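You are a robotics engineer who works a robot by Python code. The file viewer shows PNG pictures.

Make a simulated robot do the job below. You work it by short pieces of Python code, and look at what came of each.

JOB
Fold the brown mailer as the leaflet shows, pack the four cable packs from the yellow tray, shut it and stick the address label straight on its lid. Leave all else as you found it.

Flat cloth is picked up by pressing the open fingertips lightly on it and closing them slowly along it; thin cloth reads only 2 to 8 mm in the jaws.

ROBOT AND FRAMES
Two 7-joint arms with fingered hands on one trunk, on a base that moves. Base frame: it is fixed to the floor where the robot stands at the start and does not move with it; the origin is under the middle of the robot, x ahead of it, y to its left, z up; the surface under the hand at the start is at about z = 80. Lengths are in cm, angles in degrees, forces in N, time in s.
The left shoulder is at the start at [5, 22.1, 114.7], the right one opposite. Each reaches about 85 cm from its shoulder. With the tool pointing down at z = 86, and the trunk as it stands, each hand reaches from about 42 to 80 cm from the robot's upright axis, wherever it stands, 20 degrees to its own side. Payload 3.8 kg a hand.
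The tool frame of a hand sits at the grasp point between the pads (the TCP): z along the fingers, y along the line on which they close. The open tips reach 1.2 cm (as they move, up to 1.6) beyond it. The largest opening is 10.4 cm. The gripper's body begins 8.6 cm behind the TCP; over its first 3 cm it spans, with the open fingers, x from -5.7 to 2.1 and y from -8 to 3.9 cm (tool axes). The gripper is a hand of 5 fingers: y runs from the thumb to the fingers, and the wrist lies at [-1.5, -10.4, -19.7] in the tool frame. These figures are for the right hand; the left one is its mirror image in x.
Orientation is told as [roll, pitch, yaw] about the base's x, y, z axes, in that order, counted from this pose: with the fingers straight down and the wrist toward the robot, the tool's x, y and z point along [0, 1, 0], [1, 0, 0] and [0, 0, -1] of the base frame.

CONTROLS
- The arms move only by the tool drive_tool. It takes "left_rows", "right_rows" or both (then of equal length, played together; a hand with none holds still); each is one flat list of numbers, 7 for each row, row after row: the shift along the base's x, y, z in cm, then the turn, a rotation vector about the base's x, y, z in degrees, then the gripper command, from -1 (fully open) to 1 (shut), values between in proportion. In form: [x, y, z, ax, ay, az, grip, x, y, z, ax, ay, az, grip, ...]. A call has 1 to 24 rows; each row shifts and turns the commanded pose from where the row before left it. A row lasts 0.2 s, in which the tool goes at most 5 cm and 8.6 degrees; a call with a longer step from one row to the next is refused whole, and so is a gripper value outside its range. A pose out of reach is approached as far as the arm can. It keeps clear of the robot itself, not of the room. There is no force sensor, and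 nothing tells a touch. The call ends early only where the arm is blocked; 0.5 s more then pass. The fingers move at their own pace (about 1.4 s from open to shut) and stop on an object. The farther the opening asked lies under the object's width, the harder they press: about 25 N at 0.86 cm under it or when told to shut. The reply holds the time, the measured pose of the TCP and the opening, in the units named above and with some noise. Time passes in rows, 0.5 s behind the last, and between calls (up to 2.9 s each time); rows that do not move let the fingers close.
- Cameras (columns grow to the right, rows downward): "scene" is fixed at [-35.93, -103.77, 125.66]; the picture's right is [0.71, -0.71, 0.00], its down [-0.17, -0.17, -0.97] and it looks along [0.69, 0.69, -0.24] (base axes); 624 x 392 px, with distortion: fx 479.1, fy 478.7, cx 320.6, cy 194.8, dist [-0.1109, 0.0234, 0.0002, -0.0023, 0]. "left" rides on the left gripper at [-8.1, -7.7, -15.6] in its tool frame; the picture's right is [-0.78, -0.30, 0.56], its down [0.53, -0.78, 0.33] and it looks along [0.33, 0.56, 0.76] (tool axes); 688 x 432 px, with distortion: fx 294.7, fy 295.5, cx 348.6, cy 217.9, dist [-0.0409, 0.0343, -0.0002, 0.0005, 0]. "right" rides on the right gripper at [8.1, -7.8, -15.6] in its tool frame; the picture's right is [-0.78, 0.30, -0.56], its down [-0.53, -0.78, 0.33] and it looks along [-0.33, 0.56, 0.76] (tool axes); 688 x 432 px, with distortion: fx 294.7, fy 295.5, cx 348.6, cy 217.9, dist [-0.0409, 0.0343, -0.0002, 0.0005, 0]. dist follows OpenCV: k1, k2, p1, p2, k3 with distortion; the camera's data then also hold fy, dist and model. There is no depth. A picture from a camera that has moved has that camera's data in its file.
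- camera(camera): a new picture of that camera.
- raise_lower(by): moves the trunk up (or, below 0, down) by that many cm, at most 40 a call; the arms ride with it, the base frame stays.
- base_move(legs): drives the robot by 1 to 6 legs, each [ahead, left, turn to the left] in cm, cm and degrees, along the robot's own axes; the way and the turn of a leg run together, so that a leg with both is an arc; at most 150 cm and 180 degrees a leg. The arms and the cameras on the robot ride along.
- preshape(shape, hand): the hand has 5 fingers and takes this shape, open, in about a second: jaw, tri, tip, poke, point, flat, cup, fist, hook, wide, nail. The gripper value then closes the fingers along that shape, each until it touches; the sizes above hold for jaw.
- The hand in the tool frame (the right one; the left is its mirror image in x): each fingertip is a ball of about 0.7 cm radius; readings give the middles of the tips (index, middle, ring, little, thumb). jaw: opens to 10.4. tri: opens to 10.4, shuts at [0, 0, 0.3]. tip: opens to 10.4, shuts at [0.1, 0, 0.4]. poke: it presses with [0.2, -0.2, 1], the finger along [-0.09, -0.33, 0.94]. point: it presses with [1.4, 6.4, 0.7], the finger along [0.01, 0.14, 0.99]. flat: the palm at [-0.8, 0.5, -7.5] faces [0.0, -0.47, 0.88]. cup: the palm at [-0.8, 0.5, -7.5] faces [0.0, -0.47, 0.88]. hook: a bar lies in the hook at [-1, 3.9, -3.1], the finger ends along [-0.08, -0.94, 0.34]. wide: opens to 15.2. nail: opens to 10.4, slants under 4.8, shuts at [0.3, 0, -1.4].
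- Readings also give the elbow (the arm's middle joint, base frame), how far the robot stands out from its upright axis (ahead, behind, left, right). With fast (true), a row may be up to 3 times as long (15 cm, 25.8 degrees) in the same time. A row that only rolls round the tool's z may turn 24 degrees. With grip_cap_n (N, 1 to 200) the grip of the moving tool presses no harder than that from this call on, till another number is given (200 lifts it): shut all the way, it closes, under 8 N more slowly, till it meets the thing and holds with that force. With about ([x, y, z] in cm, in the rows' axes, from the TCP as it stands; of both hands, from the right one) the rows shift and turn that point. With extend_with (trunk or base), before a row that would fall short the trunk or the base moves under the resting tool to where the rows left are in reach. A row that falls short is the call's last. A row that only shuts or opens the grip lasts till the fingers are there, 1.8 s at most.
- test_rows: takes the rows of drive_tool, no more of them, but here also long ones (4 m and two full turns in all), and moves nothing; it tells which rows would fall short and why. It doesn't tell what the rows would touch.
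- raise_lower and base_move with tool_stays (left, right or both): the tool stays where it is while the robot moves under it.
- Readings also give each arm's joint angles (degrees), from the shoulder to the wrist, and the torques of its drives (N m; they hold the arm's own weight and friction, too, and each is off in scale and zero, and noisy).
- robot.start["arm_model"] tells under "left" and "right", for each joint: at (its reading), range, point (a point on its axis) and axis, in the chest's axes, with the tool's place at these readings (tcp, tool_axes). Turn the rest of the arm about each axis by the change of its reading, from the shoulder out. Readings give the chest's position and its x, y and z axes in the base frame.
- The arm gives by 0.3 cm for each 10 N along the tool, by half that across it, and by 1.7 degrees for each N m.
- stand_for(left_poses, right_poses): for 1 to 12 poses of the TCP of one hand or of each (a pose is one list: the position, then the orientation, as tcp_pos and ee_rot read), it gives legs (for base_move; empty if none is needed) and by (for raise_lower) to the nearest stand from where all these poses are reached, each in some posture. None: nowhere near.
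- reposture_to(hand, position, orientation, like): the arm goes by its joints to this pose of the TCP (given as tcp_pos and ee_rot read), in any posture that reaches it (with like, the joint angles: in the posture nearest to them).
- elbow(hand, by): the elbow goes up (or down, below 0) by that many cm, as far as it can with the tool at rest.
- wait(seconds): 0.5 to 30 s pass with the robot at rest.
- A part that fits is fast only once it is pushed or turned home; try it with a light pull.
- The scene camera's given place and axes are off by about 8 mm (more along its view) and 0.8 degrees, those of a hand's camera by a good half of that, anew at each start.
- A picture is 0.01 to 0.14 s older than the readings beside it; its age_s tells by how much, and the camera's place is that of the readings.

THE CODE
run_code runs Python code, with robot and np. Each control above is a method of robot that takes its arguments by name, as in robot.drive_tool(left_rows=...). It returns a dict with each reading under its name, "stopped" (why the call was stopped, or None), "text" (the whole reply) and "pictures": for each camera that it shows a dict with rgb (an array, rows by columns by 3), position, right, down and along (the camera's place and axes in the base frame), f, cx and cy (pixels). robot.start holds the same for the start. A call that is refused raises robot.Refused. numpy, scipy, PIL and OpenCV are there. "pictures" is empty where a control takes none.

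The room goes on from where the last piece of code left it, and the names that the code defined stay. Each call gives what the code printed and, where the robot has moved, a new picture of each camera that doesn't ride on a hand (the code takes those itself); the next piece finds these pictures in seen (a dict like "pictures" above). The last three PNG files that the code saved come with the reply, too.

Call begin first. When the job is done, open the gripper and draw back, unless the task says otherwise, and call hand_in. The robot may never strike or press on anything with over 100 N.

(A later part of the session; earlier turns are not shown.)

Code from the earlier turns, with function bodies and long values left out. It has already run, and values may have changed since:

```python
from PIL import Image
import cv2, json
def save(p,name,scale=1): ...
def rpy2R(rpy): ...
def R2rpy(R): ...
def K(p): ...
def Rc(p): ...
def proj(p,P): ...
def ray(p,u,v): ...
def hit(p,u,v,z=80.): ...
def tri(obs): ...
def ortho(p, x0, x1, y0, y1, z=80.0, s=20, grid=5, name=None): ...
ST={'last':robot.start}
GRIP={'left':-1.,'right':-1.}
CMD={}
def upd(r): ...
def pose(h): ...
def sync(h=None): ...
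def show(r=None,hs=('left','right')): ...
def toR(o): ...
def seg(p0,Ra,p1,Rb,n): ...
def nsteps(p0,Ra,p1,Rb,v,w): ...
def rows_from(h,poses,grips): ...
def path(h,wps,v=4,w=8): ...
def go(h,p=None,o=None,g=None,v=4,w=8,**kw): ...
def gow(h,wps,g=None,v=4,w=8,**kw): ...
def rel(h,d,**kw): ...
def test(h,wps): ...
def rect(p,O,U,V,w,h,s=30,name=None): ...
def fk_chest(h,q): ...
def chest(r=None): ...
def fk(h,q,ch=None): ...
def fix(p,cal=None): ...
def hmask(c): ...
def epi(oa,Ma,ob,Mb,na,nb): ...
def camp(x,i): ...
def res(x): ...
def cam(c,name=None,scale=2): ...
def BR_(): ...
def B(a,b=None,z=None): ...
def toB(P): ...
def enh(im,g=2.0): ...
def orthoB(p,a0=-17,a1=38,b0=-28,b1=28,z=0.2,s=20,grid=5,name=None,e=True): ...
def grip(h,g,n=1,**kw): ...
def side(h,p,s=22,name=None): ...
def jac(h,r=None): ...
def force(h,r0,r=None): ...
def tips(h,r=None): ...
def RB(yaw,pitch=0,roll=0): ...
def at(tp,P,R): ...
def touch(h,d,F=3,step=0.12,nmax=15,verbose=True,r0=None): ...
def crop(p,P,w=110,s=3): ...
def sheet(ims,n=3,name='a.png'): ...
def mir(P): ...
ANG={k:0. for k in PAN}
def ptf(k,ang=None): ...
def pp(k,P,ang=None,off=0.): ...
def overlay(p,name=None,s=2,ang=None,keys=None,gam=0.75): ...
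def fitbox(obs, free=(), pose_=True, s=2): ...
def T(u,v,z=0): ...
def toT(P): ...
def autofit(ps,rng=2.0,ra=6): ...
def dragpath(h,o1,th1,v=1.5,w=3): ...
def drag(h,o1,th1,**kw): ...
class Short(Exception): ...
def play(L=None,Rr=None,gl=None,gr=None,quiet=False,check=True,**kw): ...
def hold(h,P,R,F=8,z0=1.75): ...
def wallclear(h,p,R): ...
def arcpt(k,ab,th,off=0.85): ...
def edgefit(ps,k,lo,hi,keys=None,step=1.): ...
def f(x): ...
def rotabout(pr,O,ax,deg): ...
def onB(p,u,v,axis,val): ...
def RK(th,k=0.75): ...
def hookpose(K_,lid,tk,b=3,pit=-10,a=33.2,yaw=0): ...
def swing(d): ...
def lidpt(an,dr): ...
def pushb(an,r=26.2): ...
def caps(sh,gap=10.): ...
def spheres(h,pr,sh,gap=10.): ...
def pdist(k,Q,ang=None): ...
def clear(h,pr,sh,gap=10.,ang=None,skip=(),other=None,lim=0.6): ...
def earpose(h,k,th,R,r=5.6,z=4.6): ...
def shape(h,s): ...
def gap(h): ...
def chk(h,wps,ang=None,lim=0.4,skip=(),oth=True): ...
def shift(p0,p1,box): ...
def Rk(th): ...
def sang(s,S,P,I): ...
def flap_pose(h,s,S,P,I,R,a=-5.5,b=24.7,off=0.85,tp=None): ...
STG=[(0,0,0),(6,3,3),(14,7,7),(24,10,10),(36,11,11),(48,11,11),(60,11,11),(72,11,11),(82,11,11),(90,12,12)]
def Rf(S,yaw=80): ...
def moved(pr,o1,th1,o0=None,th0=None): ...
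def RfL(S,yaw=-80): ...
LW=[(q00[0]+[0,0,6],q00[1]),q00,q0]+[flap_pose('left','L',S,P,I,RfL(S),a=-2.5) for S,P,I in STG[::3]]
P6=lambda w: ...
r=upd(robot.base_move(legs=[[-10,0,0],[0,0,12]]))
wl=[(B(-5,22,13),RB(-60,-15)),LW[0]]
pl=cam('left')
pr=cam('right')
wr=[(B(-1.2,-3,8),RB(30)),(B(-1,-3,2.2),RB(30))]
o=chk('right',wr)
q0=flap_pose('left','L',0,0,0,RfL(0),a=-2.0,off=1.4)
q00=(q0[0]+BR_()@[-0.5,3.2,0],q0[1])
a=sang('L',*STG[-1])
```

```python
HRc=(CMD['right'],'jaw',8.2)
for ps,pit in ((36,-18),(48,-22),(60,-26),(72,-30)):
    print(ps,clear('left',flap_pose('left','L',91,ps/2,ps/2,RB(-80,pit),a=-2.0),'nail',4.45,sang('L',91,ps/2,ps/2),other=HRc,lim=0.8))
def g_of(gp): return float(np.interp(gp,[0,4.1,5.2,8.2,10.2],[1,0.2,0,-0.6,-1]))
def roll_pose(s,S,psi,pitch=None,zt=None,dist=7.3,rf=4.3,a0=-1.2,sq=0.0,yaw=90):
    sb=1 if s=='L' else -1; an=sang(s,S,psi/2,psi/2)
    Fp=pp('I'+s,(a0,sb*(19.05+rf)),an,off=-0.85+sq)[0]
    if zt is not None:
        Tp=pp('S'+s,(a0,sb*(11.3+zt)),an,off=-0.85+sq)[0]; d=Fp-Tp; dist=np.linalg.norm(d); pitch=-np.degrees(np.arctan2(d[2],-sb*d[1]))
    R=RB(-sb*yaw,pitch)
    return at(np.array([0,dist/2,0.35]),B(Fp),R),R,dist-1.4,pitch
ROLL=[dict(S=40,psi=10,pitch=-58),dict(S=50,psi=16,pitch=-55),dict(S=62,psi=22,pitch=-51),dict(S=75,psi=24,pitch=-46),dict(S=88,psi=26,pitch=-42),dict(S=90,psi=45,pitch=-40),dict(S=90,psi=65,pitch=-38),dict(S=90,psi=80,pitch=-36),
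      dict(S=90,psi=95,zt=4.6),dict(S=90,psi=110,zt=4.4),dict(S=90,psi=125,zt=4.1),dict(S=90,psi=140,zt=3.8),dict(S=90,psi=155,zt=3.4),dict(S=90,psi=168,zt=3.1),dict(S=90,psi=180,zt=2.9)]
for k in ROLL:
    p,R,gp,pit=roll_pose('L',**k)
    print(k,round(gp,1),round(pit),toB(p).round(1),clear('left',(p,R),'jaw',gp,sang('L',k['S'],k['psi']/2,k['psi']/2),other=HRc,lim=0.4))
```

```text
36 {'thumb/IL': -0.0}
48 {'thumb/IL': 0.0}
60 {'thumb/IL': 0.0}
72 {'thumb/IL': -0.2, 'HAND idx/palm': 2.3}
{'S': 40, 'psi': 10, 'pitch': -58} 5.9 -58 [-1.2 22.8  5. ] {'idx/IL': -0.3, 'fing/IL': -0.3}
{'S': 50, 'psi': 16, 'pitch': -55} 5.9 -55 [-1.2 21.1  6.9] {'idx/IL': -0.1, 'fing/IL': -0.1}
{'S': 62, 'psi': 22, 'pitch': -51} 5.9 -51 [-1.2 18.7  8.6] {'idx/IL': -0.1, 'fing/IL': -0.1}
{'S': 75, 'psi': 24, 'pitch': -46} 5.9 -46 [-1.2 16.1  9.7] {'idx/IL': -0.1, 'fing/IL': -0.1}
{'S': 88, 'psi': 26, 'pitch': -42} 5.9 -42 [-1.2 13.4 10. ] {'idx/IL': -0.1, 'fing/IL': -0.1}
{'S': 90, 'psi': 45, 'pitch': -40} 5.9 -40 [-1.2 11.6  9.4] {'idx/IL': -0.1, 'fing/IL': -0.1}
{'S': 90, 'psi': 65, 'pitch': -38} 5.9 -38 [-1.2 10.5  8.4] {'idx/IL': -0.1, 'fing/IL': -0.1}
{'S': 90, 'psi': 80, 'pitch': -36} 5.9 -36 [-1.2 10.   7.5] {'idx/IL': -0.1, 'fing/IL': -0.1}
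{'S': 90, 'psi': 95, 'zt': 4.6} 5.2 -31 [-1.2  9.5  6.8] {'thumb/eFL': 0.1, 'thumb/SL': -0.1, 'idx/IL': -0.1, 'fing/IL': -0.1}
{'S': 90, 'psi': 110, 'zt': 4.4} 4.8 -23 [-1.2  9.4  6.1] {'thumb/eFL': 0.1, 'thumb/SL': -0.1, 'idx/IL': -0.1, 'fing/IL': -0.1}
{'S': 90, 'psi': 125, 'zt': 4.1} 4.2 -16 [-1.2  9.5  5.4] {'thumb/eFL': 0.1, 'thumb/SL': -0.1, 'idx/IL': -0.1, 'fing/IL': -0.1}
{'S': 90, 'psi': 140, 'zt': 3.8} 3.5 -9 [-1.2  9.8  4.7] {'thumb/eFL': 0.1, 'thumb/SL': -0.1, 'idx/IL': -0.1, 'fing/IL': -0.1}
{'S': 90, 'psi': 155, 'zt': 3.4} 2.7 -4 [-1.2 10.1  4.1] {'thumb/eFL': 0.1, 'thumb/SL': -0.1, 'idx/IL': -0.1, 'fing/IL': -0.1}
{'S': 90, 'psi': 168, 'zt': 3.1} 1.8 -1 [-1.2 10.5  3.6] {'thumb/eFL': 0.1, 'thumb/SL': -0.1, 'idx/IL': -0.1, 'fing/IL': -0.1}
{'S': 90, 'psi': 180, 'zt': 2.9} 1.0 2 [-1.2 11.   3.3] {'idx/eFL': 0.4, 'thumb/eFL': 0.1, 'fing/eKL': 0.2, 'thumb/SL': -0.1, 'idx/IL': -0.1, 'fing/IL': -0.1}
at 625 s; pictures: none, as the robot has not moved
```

```python
gow('left',[flap_pose('left','L',91,ps/2,ps/2,RB(-80,pit),a=-2.0) for ps,pit in ((36,-18),(48,-22),(58,-25),(66,-28))],v=1.2)
a=sang('L',91,33,33)
overlay(cam('right'),'r.png',ang=a,keys=['SL','PL','IL','base']); i1=crop2=None
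def scrop(name=None,ang=None,keys=None,P=None,w=75,s=6,ov=True):
    p=cam('scene'); im=overlay(p,None,s=s,ang=ang,keys=keys) if ov else cv2.resize(p['rgb'],None,fx=s,fy=s,interpolation=cv2.INTER_CUBIC)
    u,v=proj(p,B(0,0,7) if P is None else P)[0]; u,v=int(u*s),int(v*s); im=im[max(0,v-int(w*s*.7)):v+int(w*s*.7),max(0,u-w*s):u+w*s]
    if name: Image.fromarray(im).save(name)
    return im
scrop('a.png',a,['SL','PL','IL'],B(0,8,7))
gow('left',[flap_pose('left','L',S,ps/2,ps/2,RB(-80,-25),a=-2.0,b=24.5) for S,ps in ((88,56),(80,50),(70,44),(60,38),(50,32),(40,28))],v=1.5)
scrop('s.png',sang('L',50,15,15),['SL','PL','IL'],B(0,8,7))
```

```text
t 626.2 stopped None
  left [36.19, -3.61, 91.21] [0.2, -28.1, -25.5] gap 4.48 err [-0.    0.1   0.26] q [38.7, 13.9, -30.1, 96.8, 38.0, -51.4, -9.0] elb [-9.66, 13.55, 91.61]
t 629.2 stopped None
  left [24.6, 4.32, 90.24] [0.5, -25.2, -25.4] gap 4.41 err [-0.14 -0.03  0.27] q [20.2, 31.8, -17.3, 119.2, 49.1, -55.4, -11.2] elb [-20.48, 19.4, 90.87]
at 629 s; pictures: scene, r.png, a.png, s.png
```

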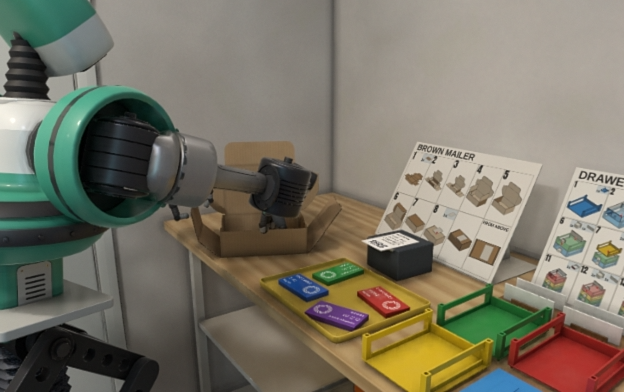

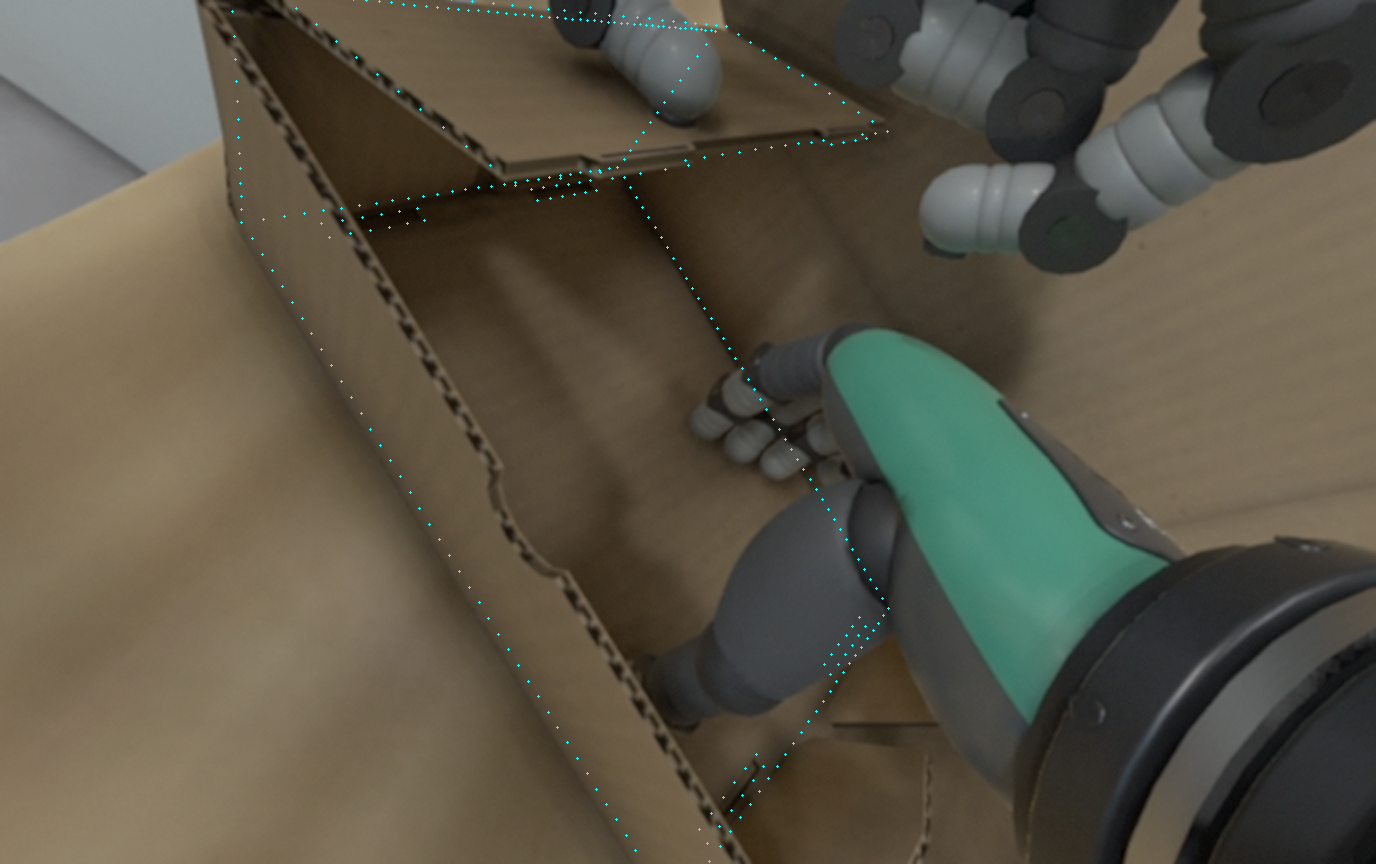

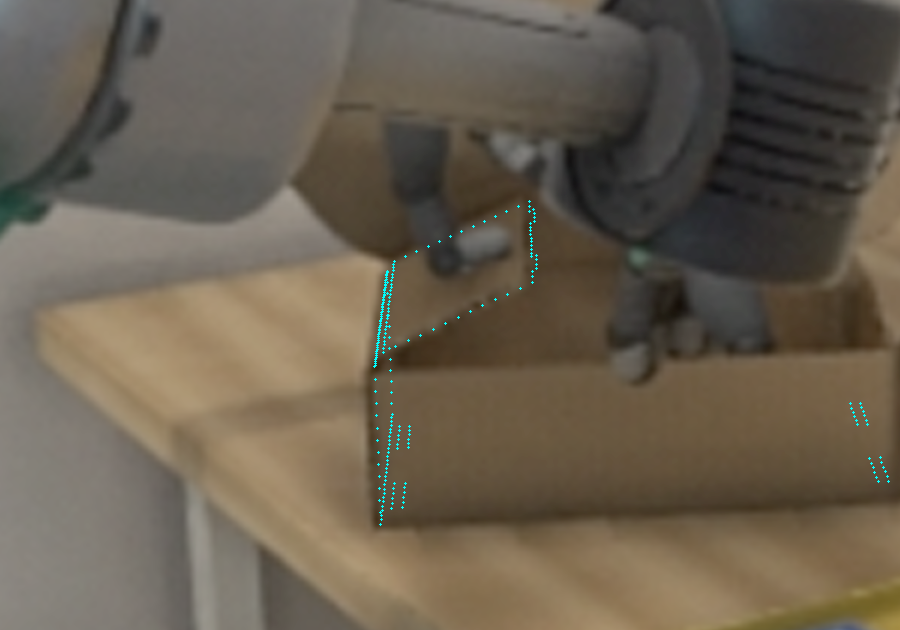

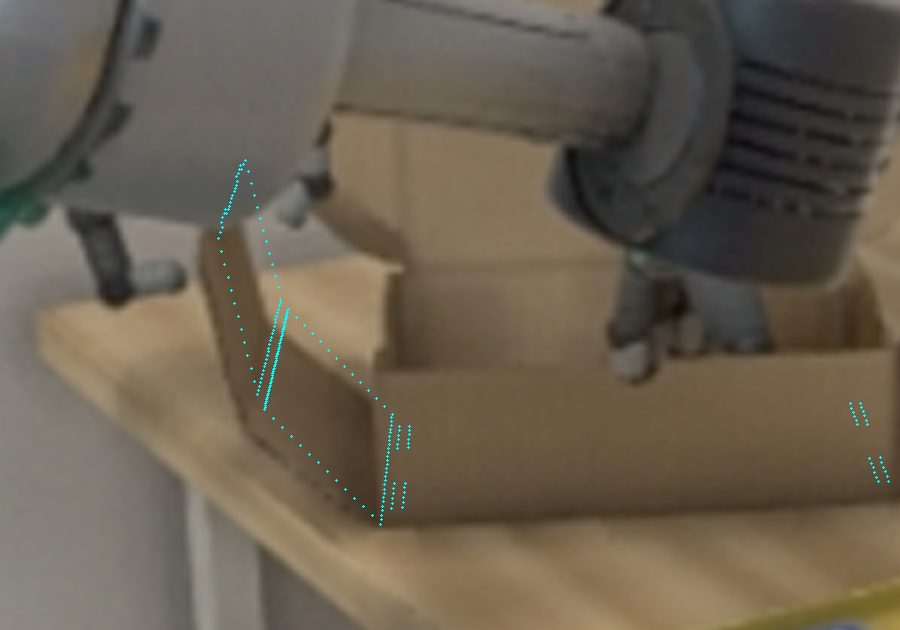

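```python
ANG.update(SL=42,PL=18,IL=18)
Bb=BR_(); p=CMD['left'][0]
w=[(p+Bb@[0,1,5],None),(p+Bb@[0,7,5],RB(-88,-40))]
o=chk('left',w); print(test('left',w).split('\n')[0]); gow('left',w,v=2.5,quiet=True)
shape('left','jaw'); grip('left',g_of(5.9))
ROLL=[dict(S=34,psi=34,pitch=-48),dict(S=48,psi=42,pitch=-46),dict(S=62,psi=48,pitch=-44),dict(S=75,psi=52,pitch=-42),dict(S=87,psi=56,pitch=-40),dict(S=90,psi=68,pitch=-38),dict(S=90,psi=80,pitch=-36),
      dict(S=90,psi=95,zt=4.6),dict(S=90,psi=110,zt=4.4),dict(S=90,psi=125,zt=4.1),dict(S=90,psi=140,zt=3.8),dict(S=90,psi=155,zt=3.4),dict(S=90,psi=168,zt=3.1),dict(S=90,psi=180,zt=2.9)]
RP=[roll_pose('L',**k) for k in ROLL]
w=[(RP[0][0]+Bb@[0,1.5,1],RP[0][1]),RP[0][:2]]
o=chk('left',w); print(test('left',w+[r[:2] for r in RP[2::2]]+[RP[-1][:2]]).split('\n')[0])
gow('left',w,v=2.5)
scrop('s.png',None,['SL','PL','IL'],B(0,12,7)); overlay(cam('left'),'l.png')
```

```text
clear left {}
every row is in reach
grip left -0.14000000000000007 gap 5.78 [[-0.56, 3.78, 0.42], [1.04, 3.81, 0.39], [2.65, 3.76, -0.02], [4.21, 3.93, -1.24], [0.06, -3.38, 0.31]]
  clear left {}
every row is in reach
t 634.9 stopped None
  left [19.85, 7.95, 85.95] [0.1, -48.1, -35.0] gap 5.9 err [-0.07  0.05  0.13] q [-1.5, 25.5, 1.5, 110.1, 100.0, -47.0, -72.3] elb [-28.98, 14.69, 88.65]
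at 635 s; pictures: scene, s.png, l.png
```

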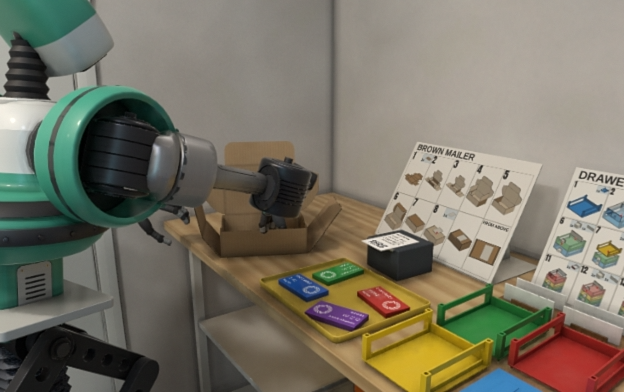

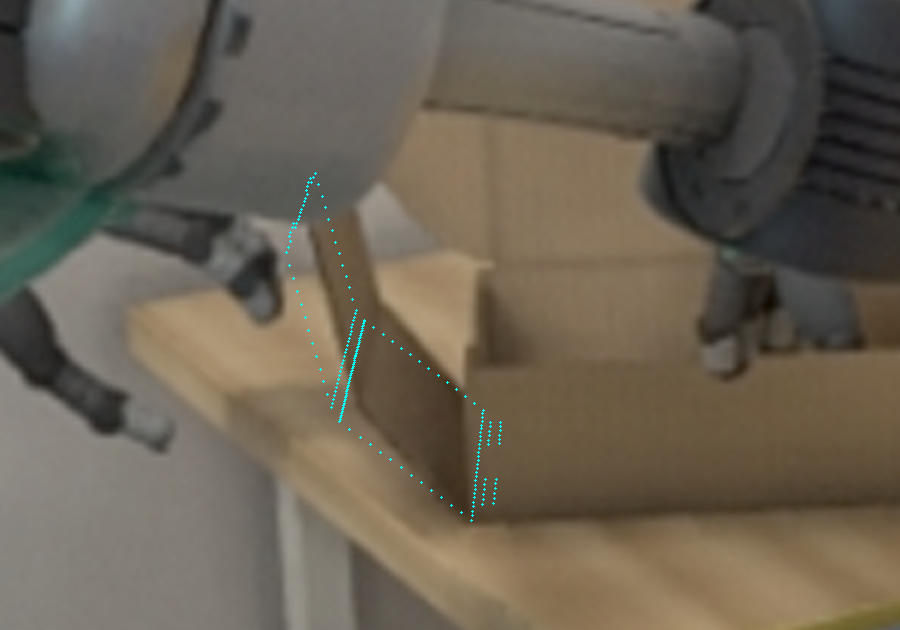

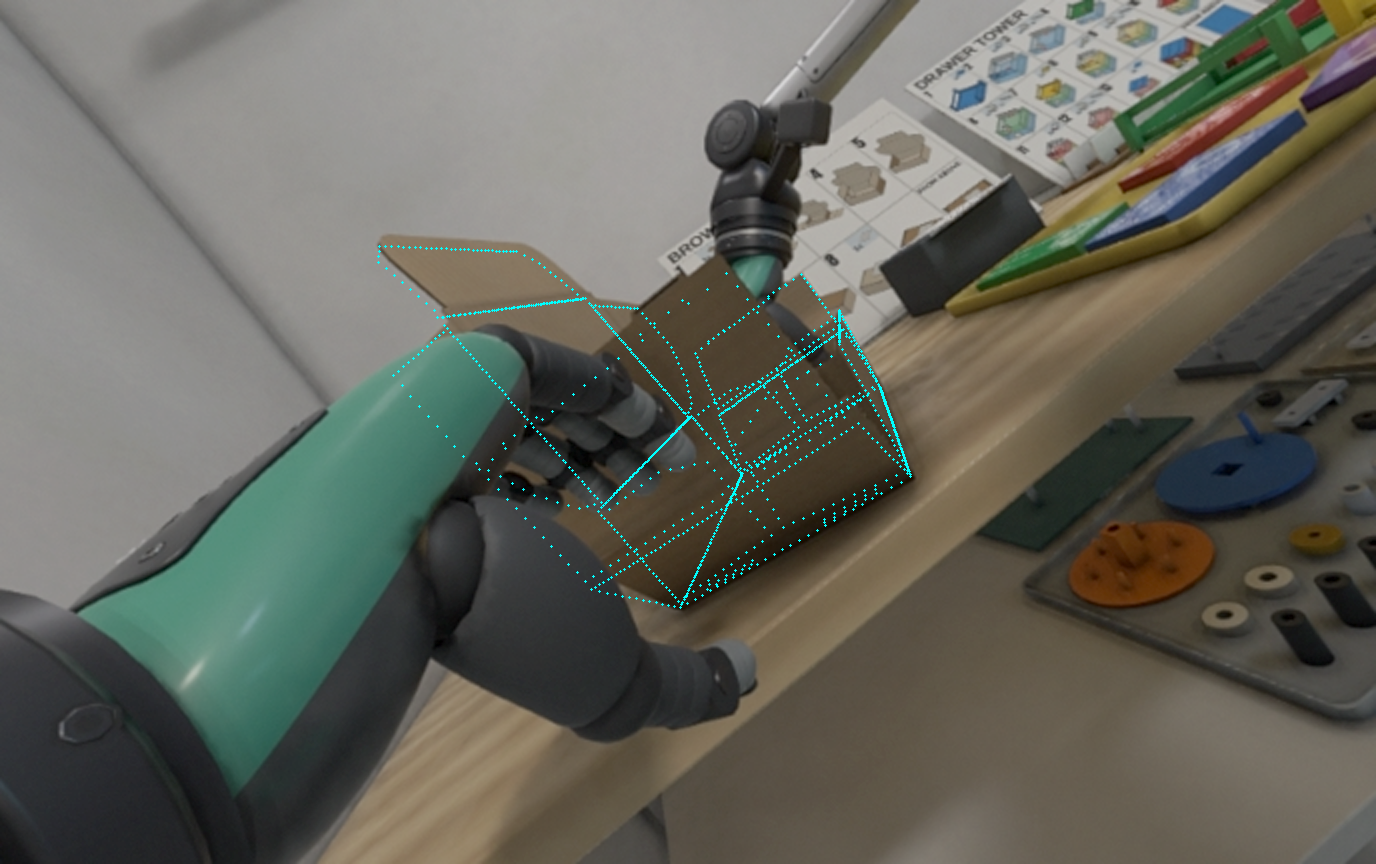

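```python
def rollplay(h,RPs,n=2,**kw):
    ps=[];gs=[]; p,R=CMD[h]
    for q in RPs:
        k=max(n,nsteps(p,R,q[0],q[1],1.3,6)); sg=seg(p,R,q[0],q[1],k); ps+=sg; g=g_of(q[2]); gs+=[gs[-1] if gs else GRIP[h]]*(k//2)+[g]*(k-k//2); p,R=q[0],q[1]
    return play(L=ps,gl=gs,**kw) if h=='left' else play(Rr=ps,gr=gs,**kw)
rollplay('left',RP[1:7]); scrop('a.png',sang('L',90,40,40),['SL','PL','IL'],B(0,10,7))
rollplay('left',RP[7:9]); a=sang('L',90,55,55)
scrop('s.png',a,['SL','PL','IL'],B(0,10,7)); overlay(cam('right'),'r.png',ang=a,keys=['SL','PL','IL']); print(toB(tips('left')).round(1))
```

```text
t 638.4 stopped None
  left [30.22, 0.57, 87.62] [0.2, -36.3, -35.1] gap 5.96 err [-0.12  0.    0.15] q [24.3, 22.5, -20.3, 101.5, 67.5, -44.4, -39.5] elb [-17.06, 16.1, 89.74]
t 639.8 stopped None
  left [30.61, 0.38, 86.13] [0.3, -22.8, -35.0] gap 4.81 err [-0.16  0.11  0.06] q [32.3, 22.1, -25.5, 99.0, 55.6, -55.7, -26.4] elb [-13.53, 16.51, 90.94]
[[-1.8  6.6  7. ]
 [-0.1  6.4  7. ]
 [ 1.4  6.8  7.3]
 [ 3.   7.2  8.5]
 [-1.3 12.3  4.7]]
at 640 s; pictures: scene, a.png, s.png, r.png
```

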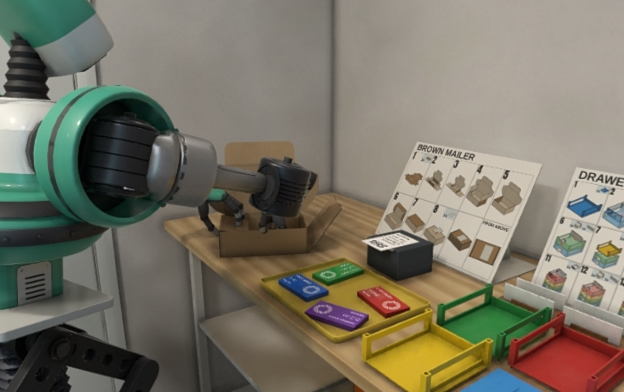

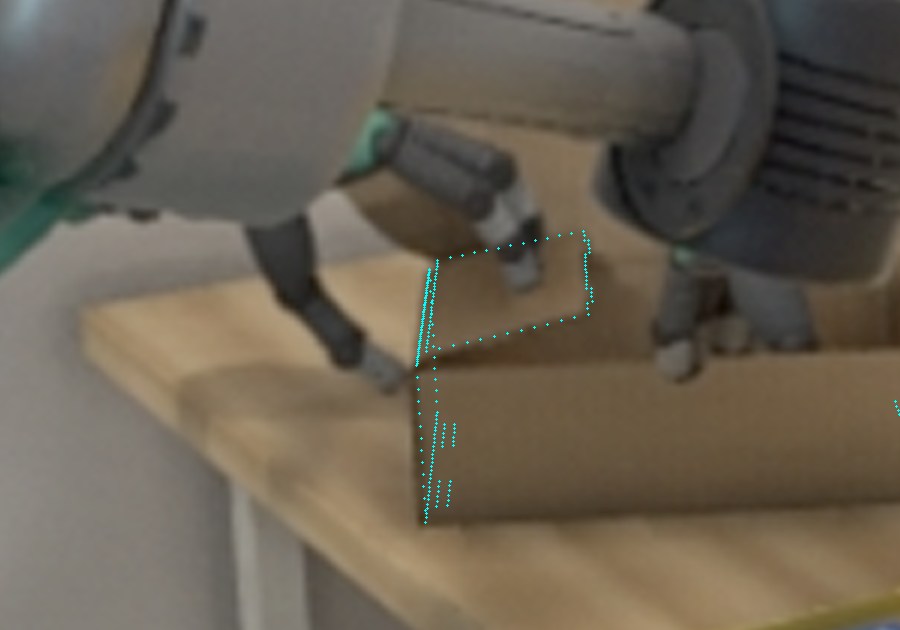

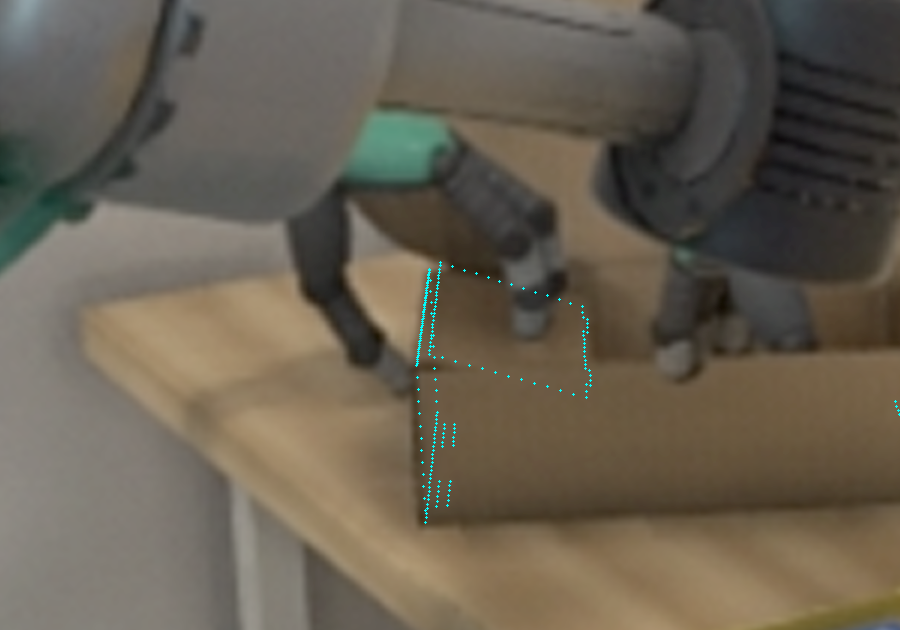

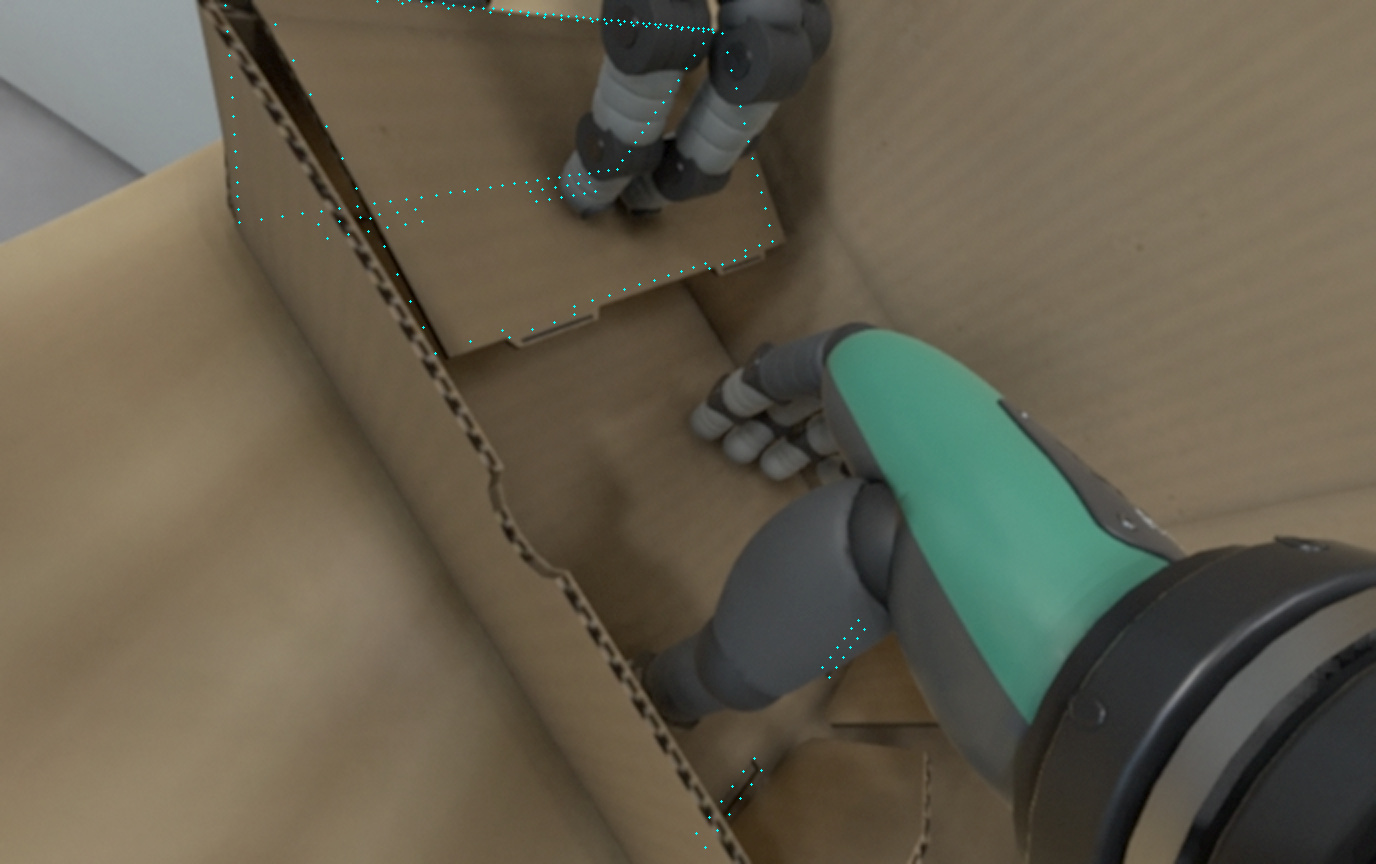

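```python
rollplay('left',RP[9:12]); a=sang('L',90,77.5,77.5)
scrop('s.png',a,['SL','PL','IL'],B(0,10,7)); overlay(cam('right'),'r.png',ang=a,keys=['SL','PL','IL']); overlay(cam('left'),'l.png',ang=a,keys=['SL','PL','IL']); print(toB(tips('left')).round(1))
```

```text
t 641.5 stopped None
  left [30.15, 0.79, 84.23] [0.4, -4.4, -34.9] gap 3.4 err [-0.04  0.11  0.18] q [42.7, 19.9, -33.0, 92.6, 47.8, -71.5, -17.5] elb [-9.25, 16.55, 93.39]
[[-1.7  8.1  4.1]
 [-0.1  7.8  4.1]
 [ 1.6  8.2  4.4]
 [ 3.2  8.2  5.6]
 [-1.1 12.2  3.8]]
at 642 s; pictures: scene, s.png, r.png, l.png
```

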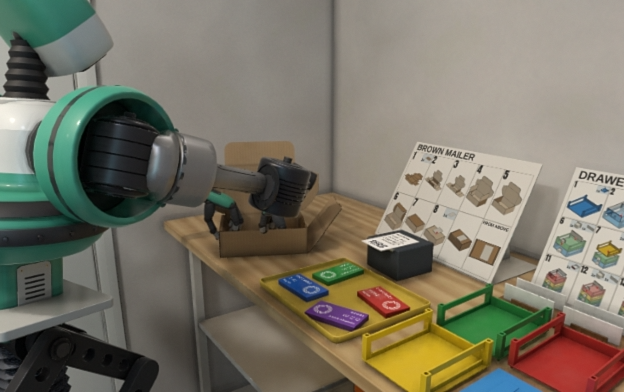

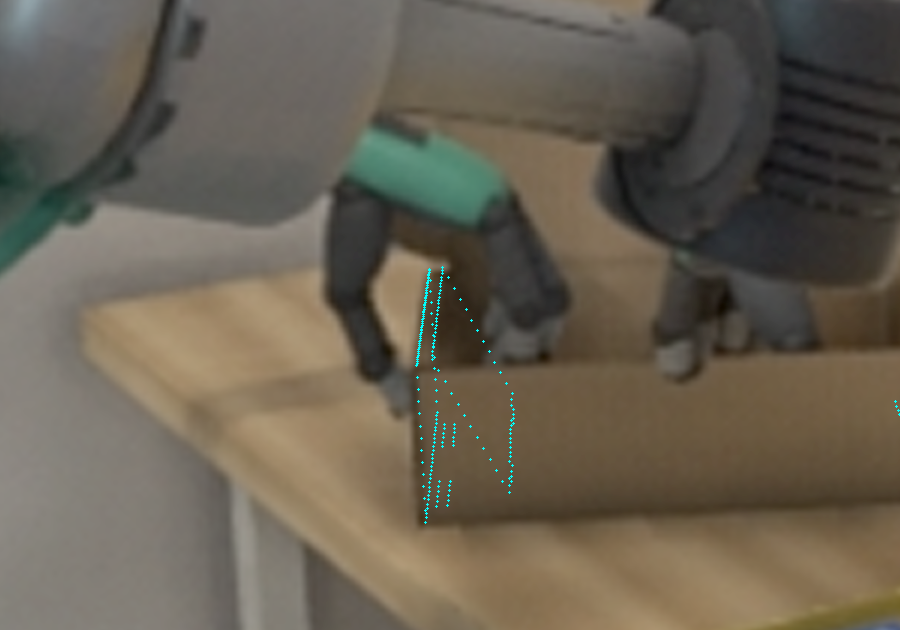

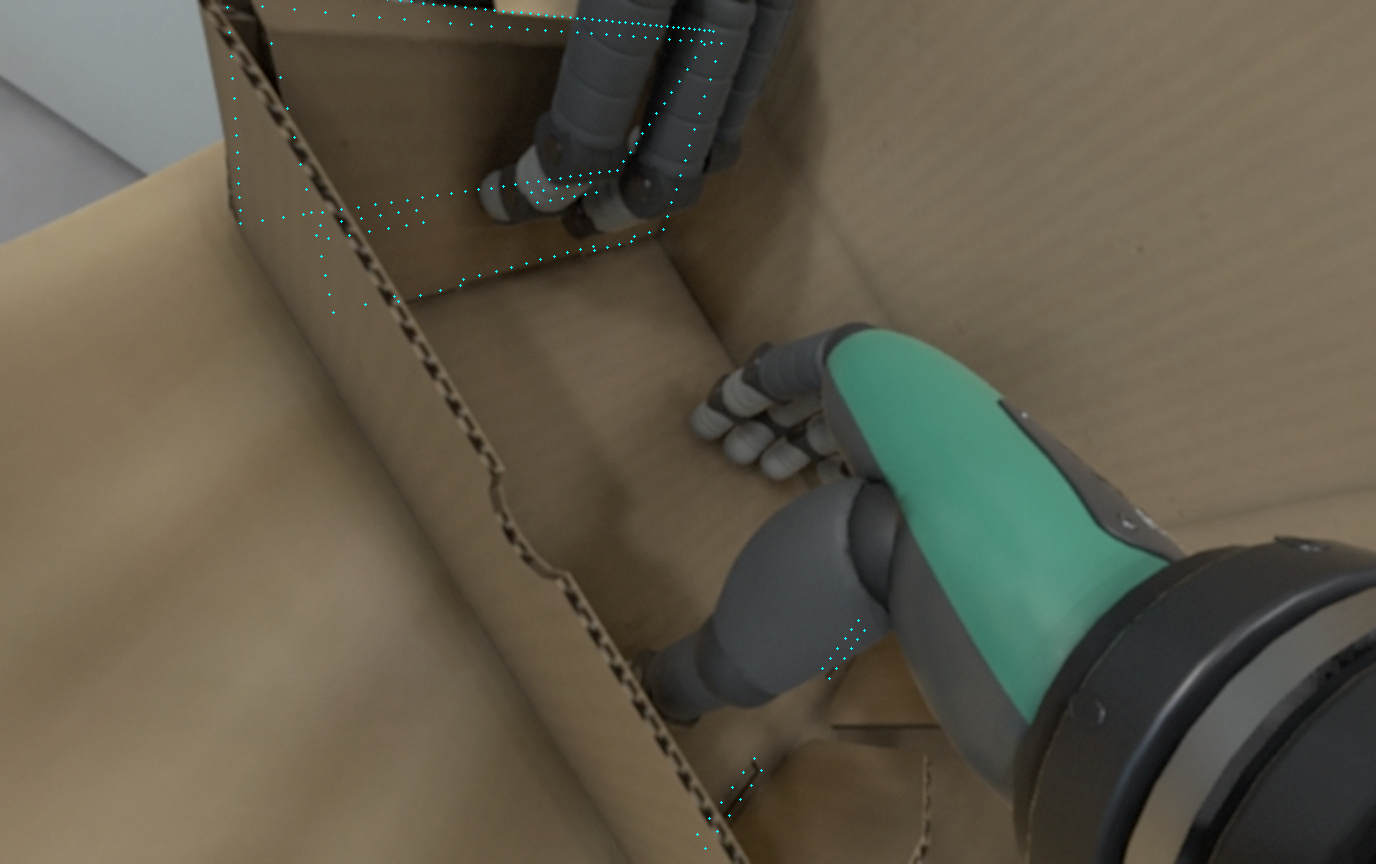

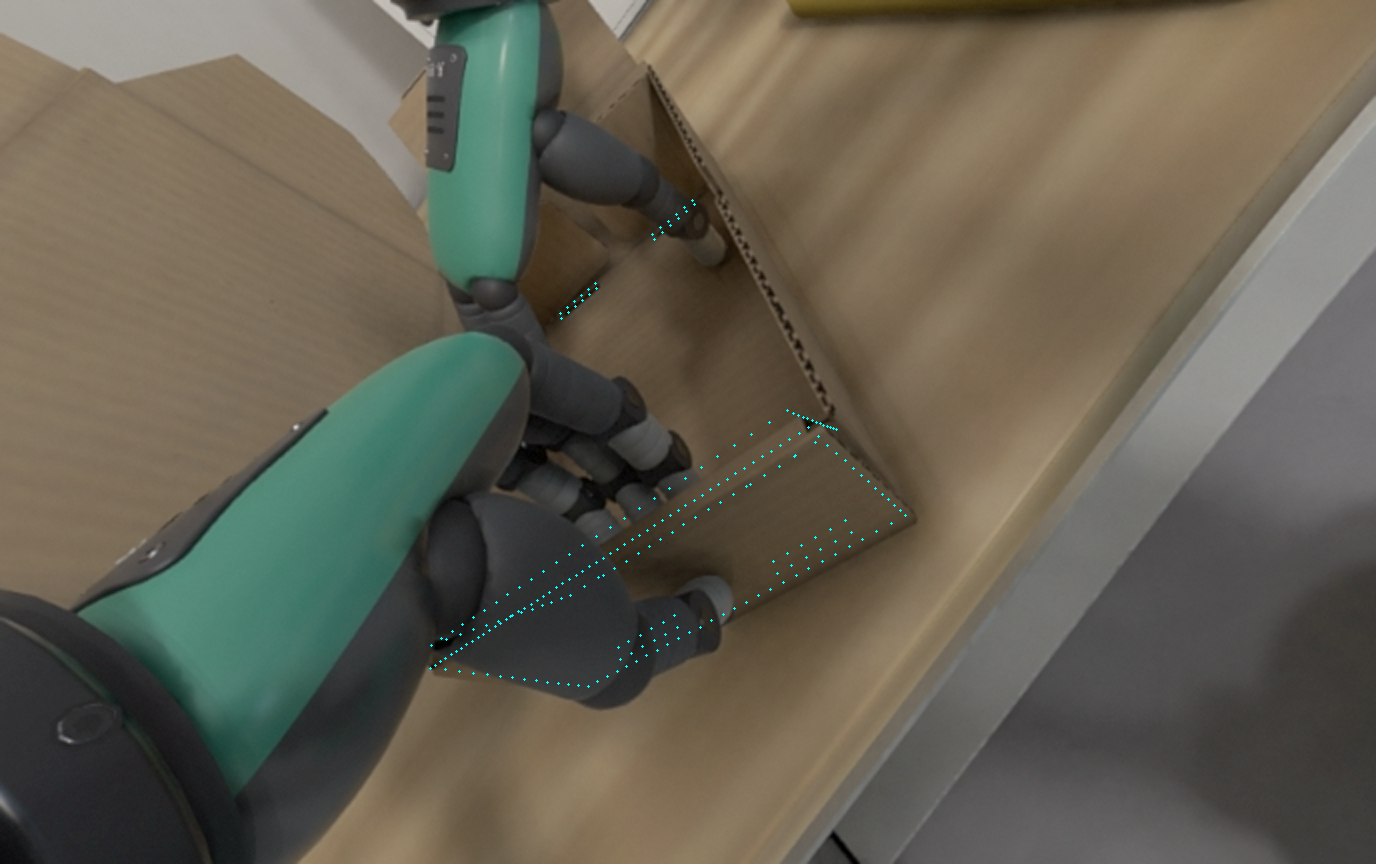

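```python
r0=ST['last']
rollplay('left',RP[12:13]); print(toB(tips('left')).round(1),force('left',r0).round(1)); a=sang('L',90,84,84); overlay(cam('right'),'a.png',ang=a,keys=['SL','PL','IL'])
rollplay('left',RP[13:14]); print(toB(tips('left')).round(1),force('left',r0).round(1))
grip('left',0.97); print(toB(tips('left')).round(1),force('left',r0).round(1))
a=sang('L',90,90,90)
overlay(cam('right'),'r.png',ang=a,keys=['SL','PL','IL']); overlay(cam('left'),'l.png',ang=a,keys=['SL','PL','IL'])
```

```text
t 643.3 stopped None
  left [29.86, 1.07, 83.83] [0.1, -1.1, -35.1] gap 2.3 err [0.   0.16 0.21] q [44.3, 19.5, -34.1, 91.1, 47.3, -74.3, -16.8] elb [-8.46, 16.37, 94.03]
[[-1.7  8.9  3.5]
 [ 0.   8.8  3.6]
 [ 1.6  8.8  3.9]
 [ 3.2  8.9  5.1]
 [-1.  12.1  3.6]] [-0.7  0.8 -0.6]
t 644.2 stopped None
  left [29.76, 1.02, 83.93] [0.4, 1.8, -35.2] gap 2.02 err [ 0.24 -0.13  0.58] q [46.1, 18.9, -35.3, 89.8, 46.7, -76.9, -16.1] elb [-7.68, 16.35, 94.6]
[[-1.8  9.   3.5]
 [-0.1  8.9  3.6]
 [ 1.6  9.   3.9]
 [ 3.1  9.1  5.1]
 [-1.2 12.2  3.7]] [ 3.7 -2.1  4.4]
grip left 0.97 gap 1.95 [[-0.59, 1.72, 0.38], [1.11, 1.79, 0.27], [2.79, 1.72, 0.03], [4.31, 1.55, -1.17], [-0.01, -1.48, 0.23]]
[[-1.8  9.   3.5]
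 [-0.1  8.9  3.6]
 [ 1.6  9.   3.9]
 [ 3.1  9.1  5.1]
 [-1.2 12.2  3.7]] [ 3.6 -2.   4.4]
at 645 s; pictures: scene, a.png, r.png, l.png
```

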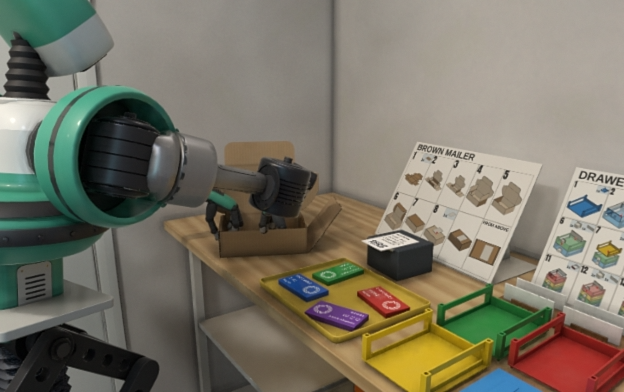

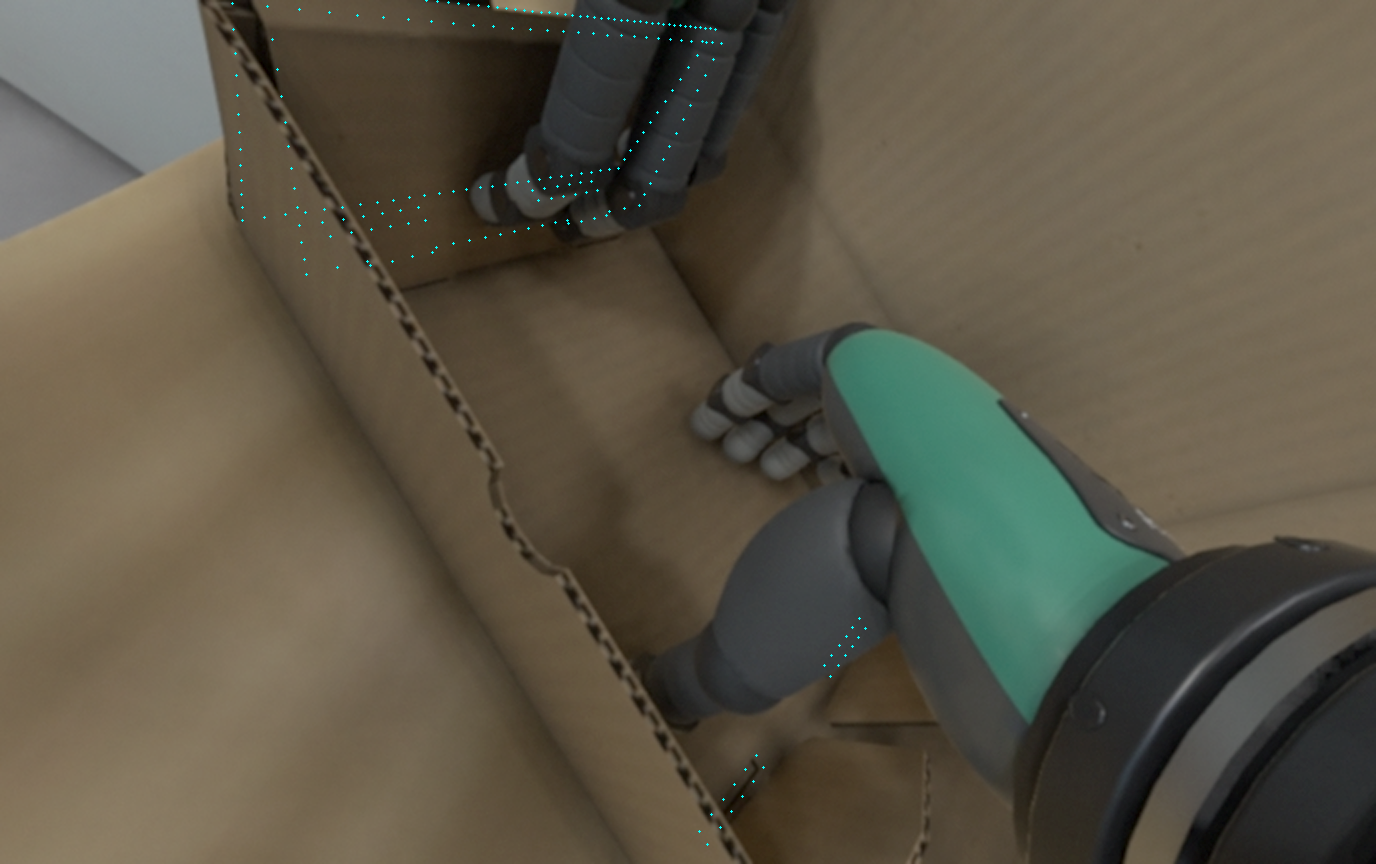

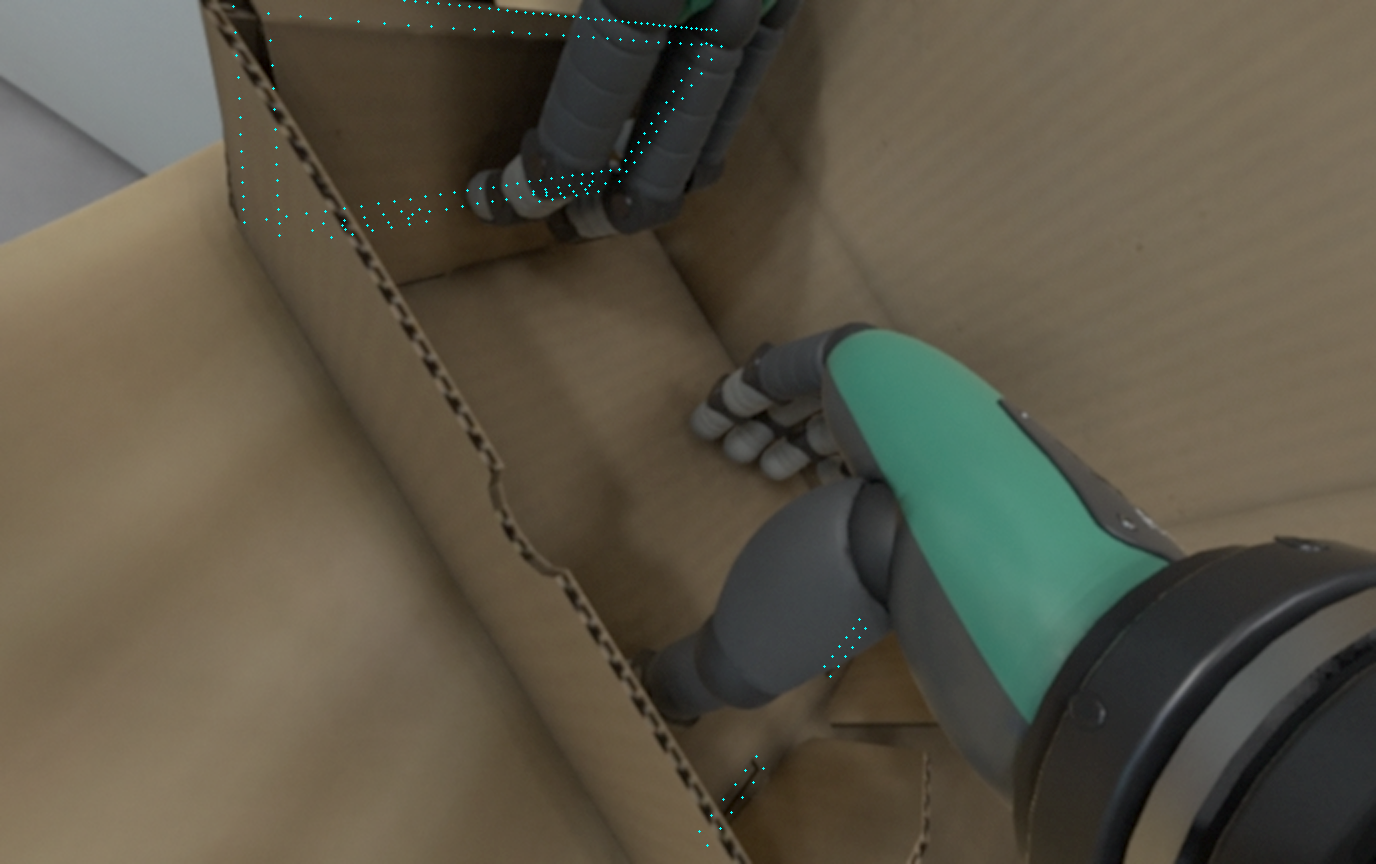

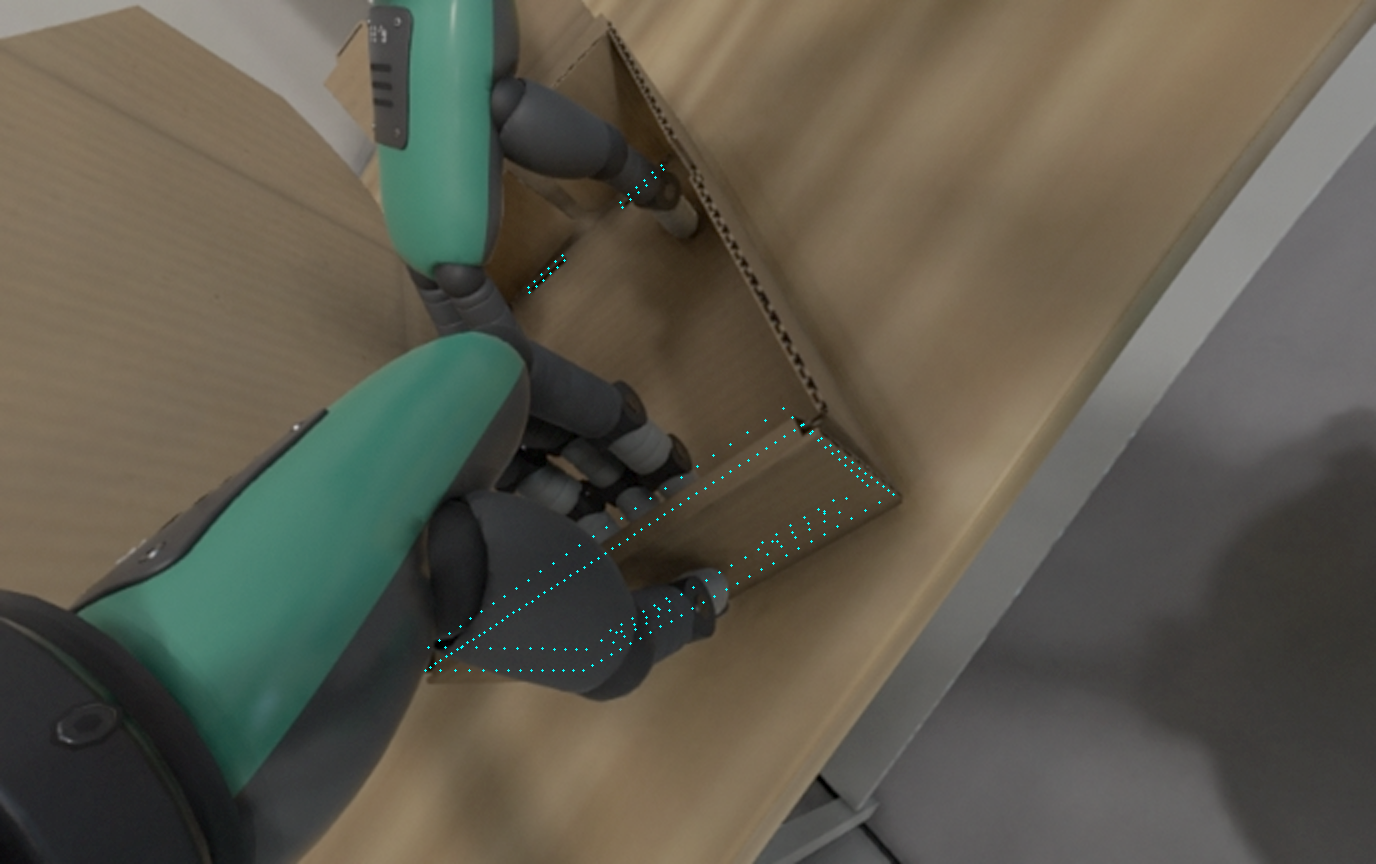

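```python
def st(h,r0):
    t=toB(tips(h)); print('gap',gap(h),'idx',t[0].round(2),'mid',t[1].round(2),'th',t[4].round(2),'F',(force(h,r0)@BR_()).round(1))
go('left',CMD['left'][0]+[0,0,0.35],None,quiet=True); st('left',r0)
ims=[]
for i in range(4):
    O=tips('left')[4]; ax=BR_()[:,0]
    pr_=rotabout(CMD['left'],O,ax,-4.0)
    go('left',*pr_,quiet=True); st('left',r0); print(R2rpy(CMD['left'][1]).round(1))
    ims.append(overlay(cam('right'),ang=sang('L',90,90,90),keys=['IL'])[:400,150:800])
Image.fromarray(np.vstack([np.hstack(ims[:2]),np.hstack(ims[2:])])).save('a.png')
```

```text
gap 1.89 idx [-1.77  9.01  3.53] mid [-0.07  8.93  3.65] th [-1.18 12.2   3.79] F [ 0.9 -4.4 -0.1]
gap 1.86 idx [-1.78  9.15  3.56] mid [-0.09  9.08  3.69] th [-1.19 12.21  3.7 ] F [-0.3 -2.9 -2. ]
[  0.   -1.6 -35.1]
gap 1.76 idx [-1.69  9.22  3.76] mid [-0.12  9.15  3.83] th [-1.21 12.28  3.71] F [-0.2 -4.1 -2.8]
[  0.   -5.6 -35.1]
gap 1.71 idx [-1.66  9.74  3.76] mid [-0.15  9.66  3.87] th [-1.14 12.21  3.47] F [ 0.7  1.3 -9. ]
[  0.   -9.6 -35.1]
gap 1.11 idx [-1.73 10.25  3.81] mid [-0.07 10.15  3.96] th [-1.16 12.05  3.6 ] F [  0.7   3.  -10.1]
[  0.  -13.6 -35.1]
at 650 s; pictures: scene, a.png
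```

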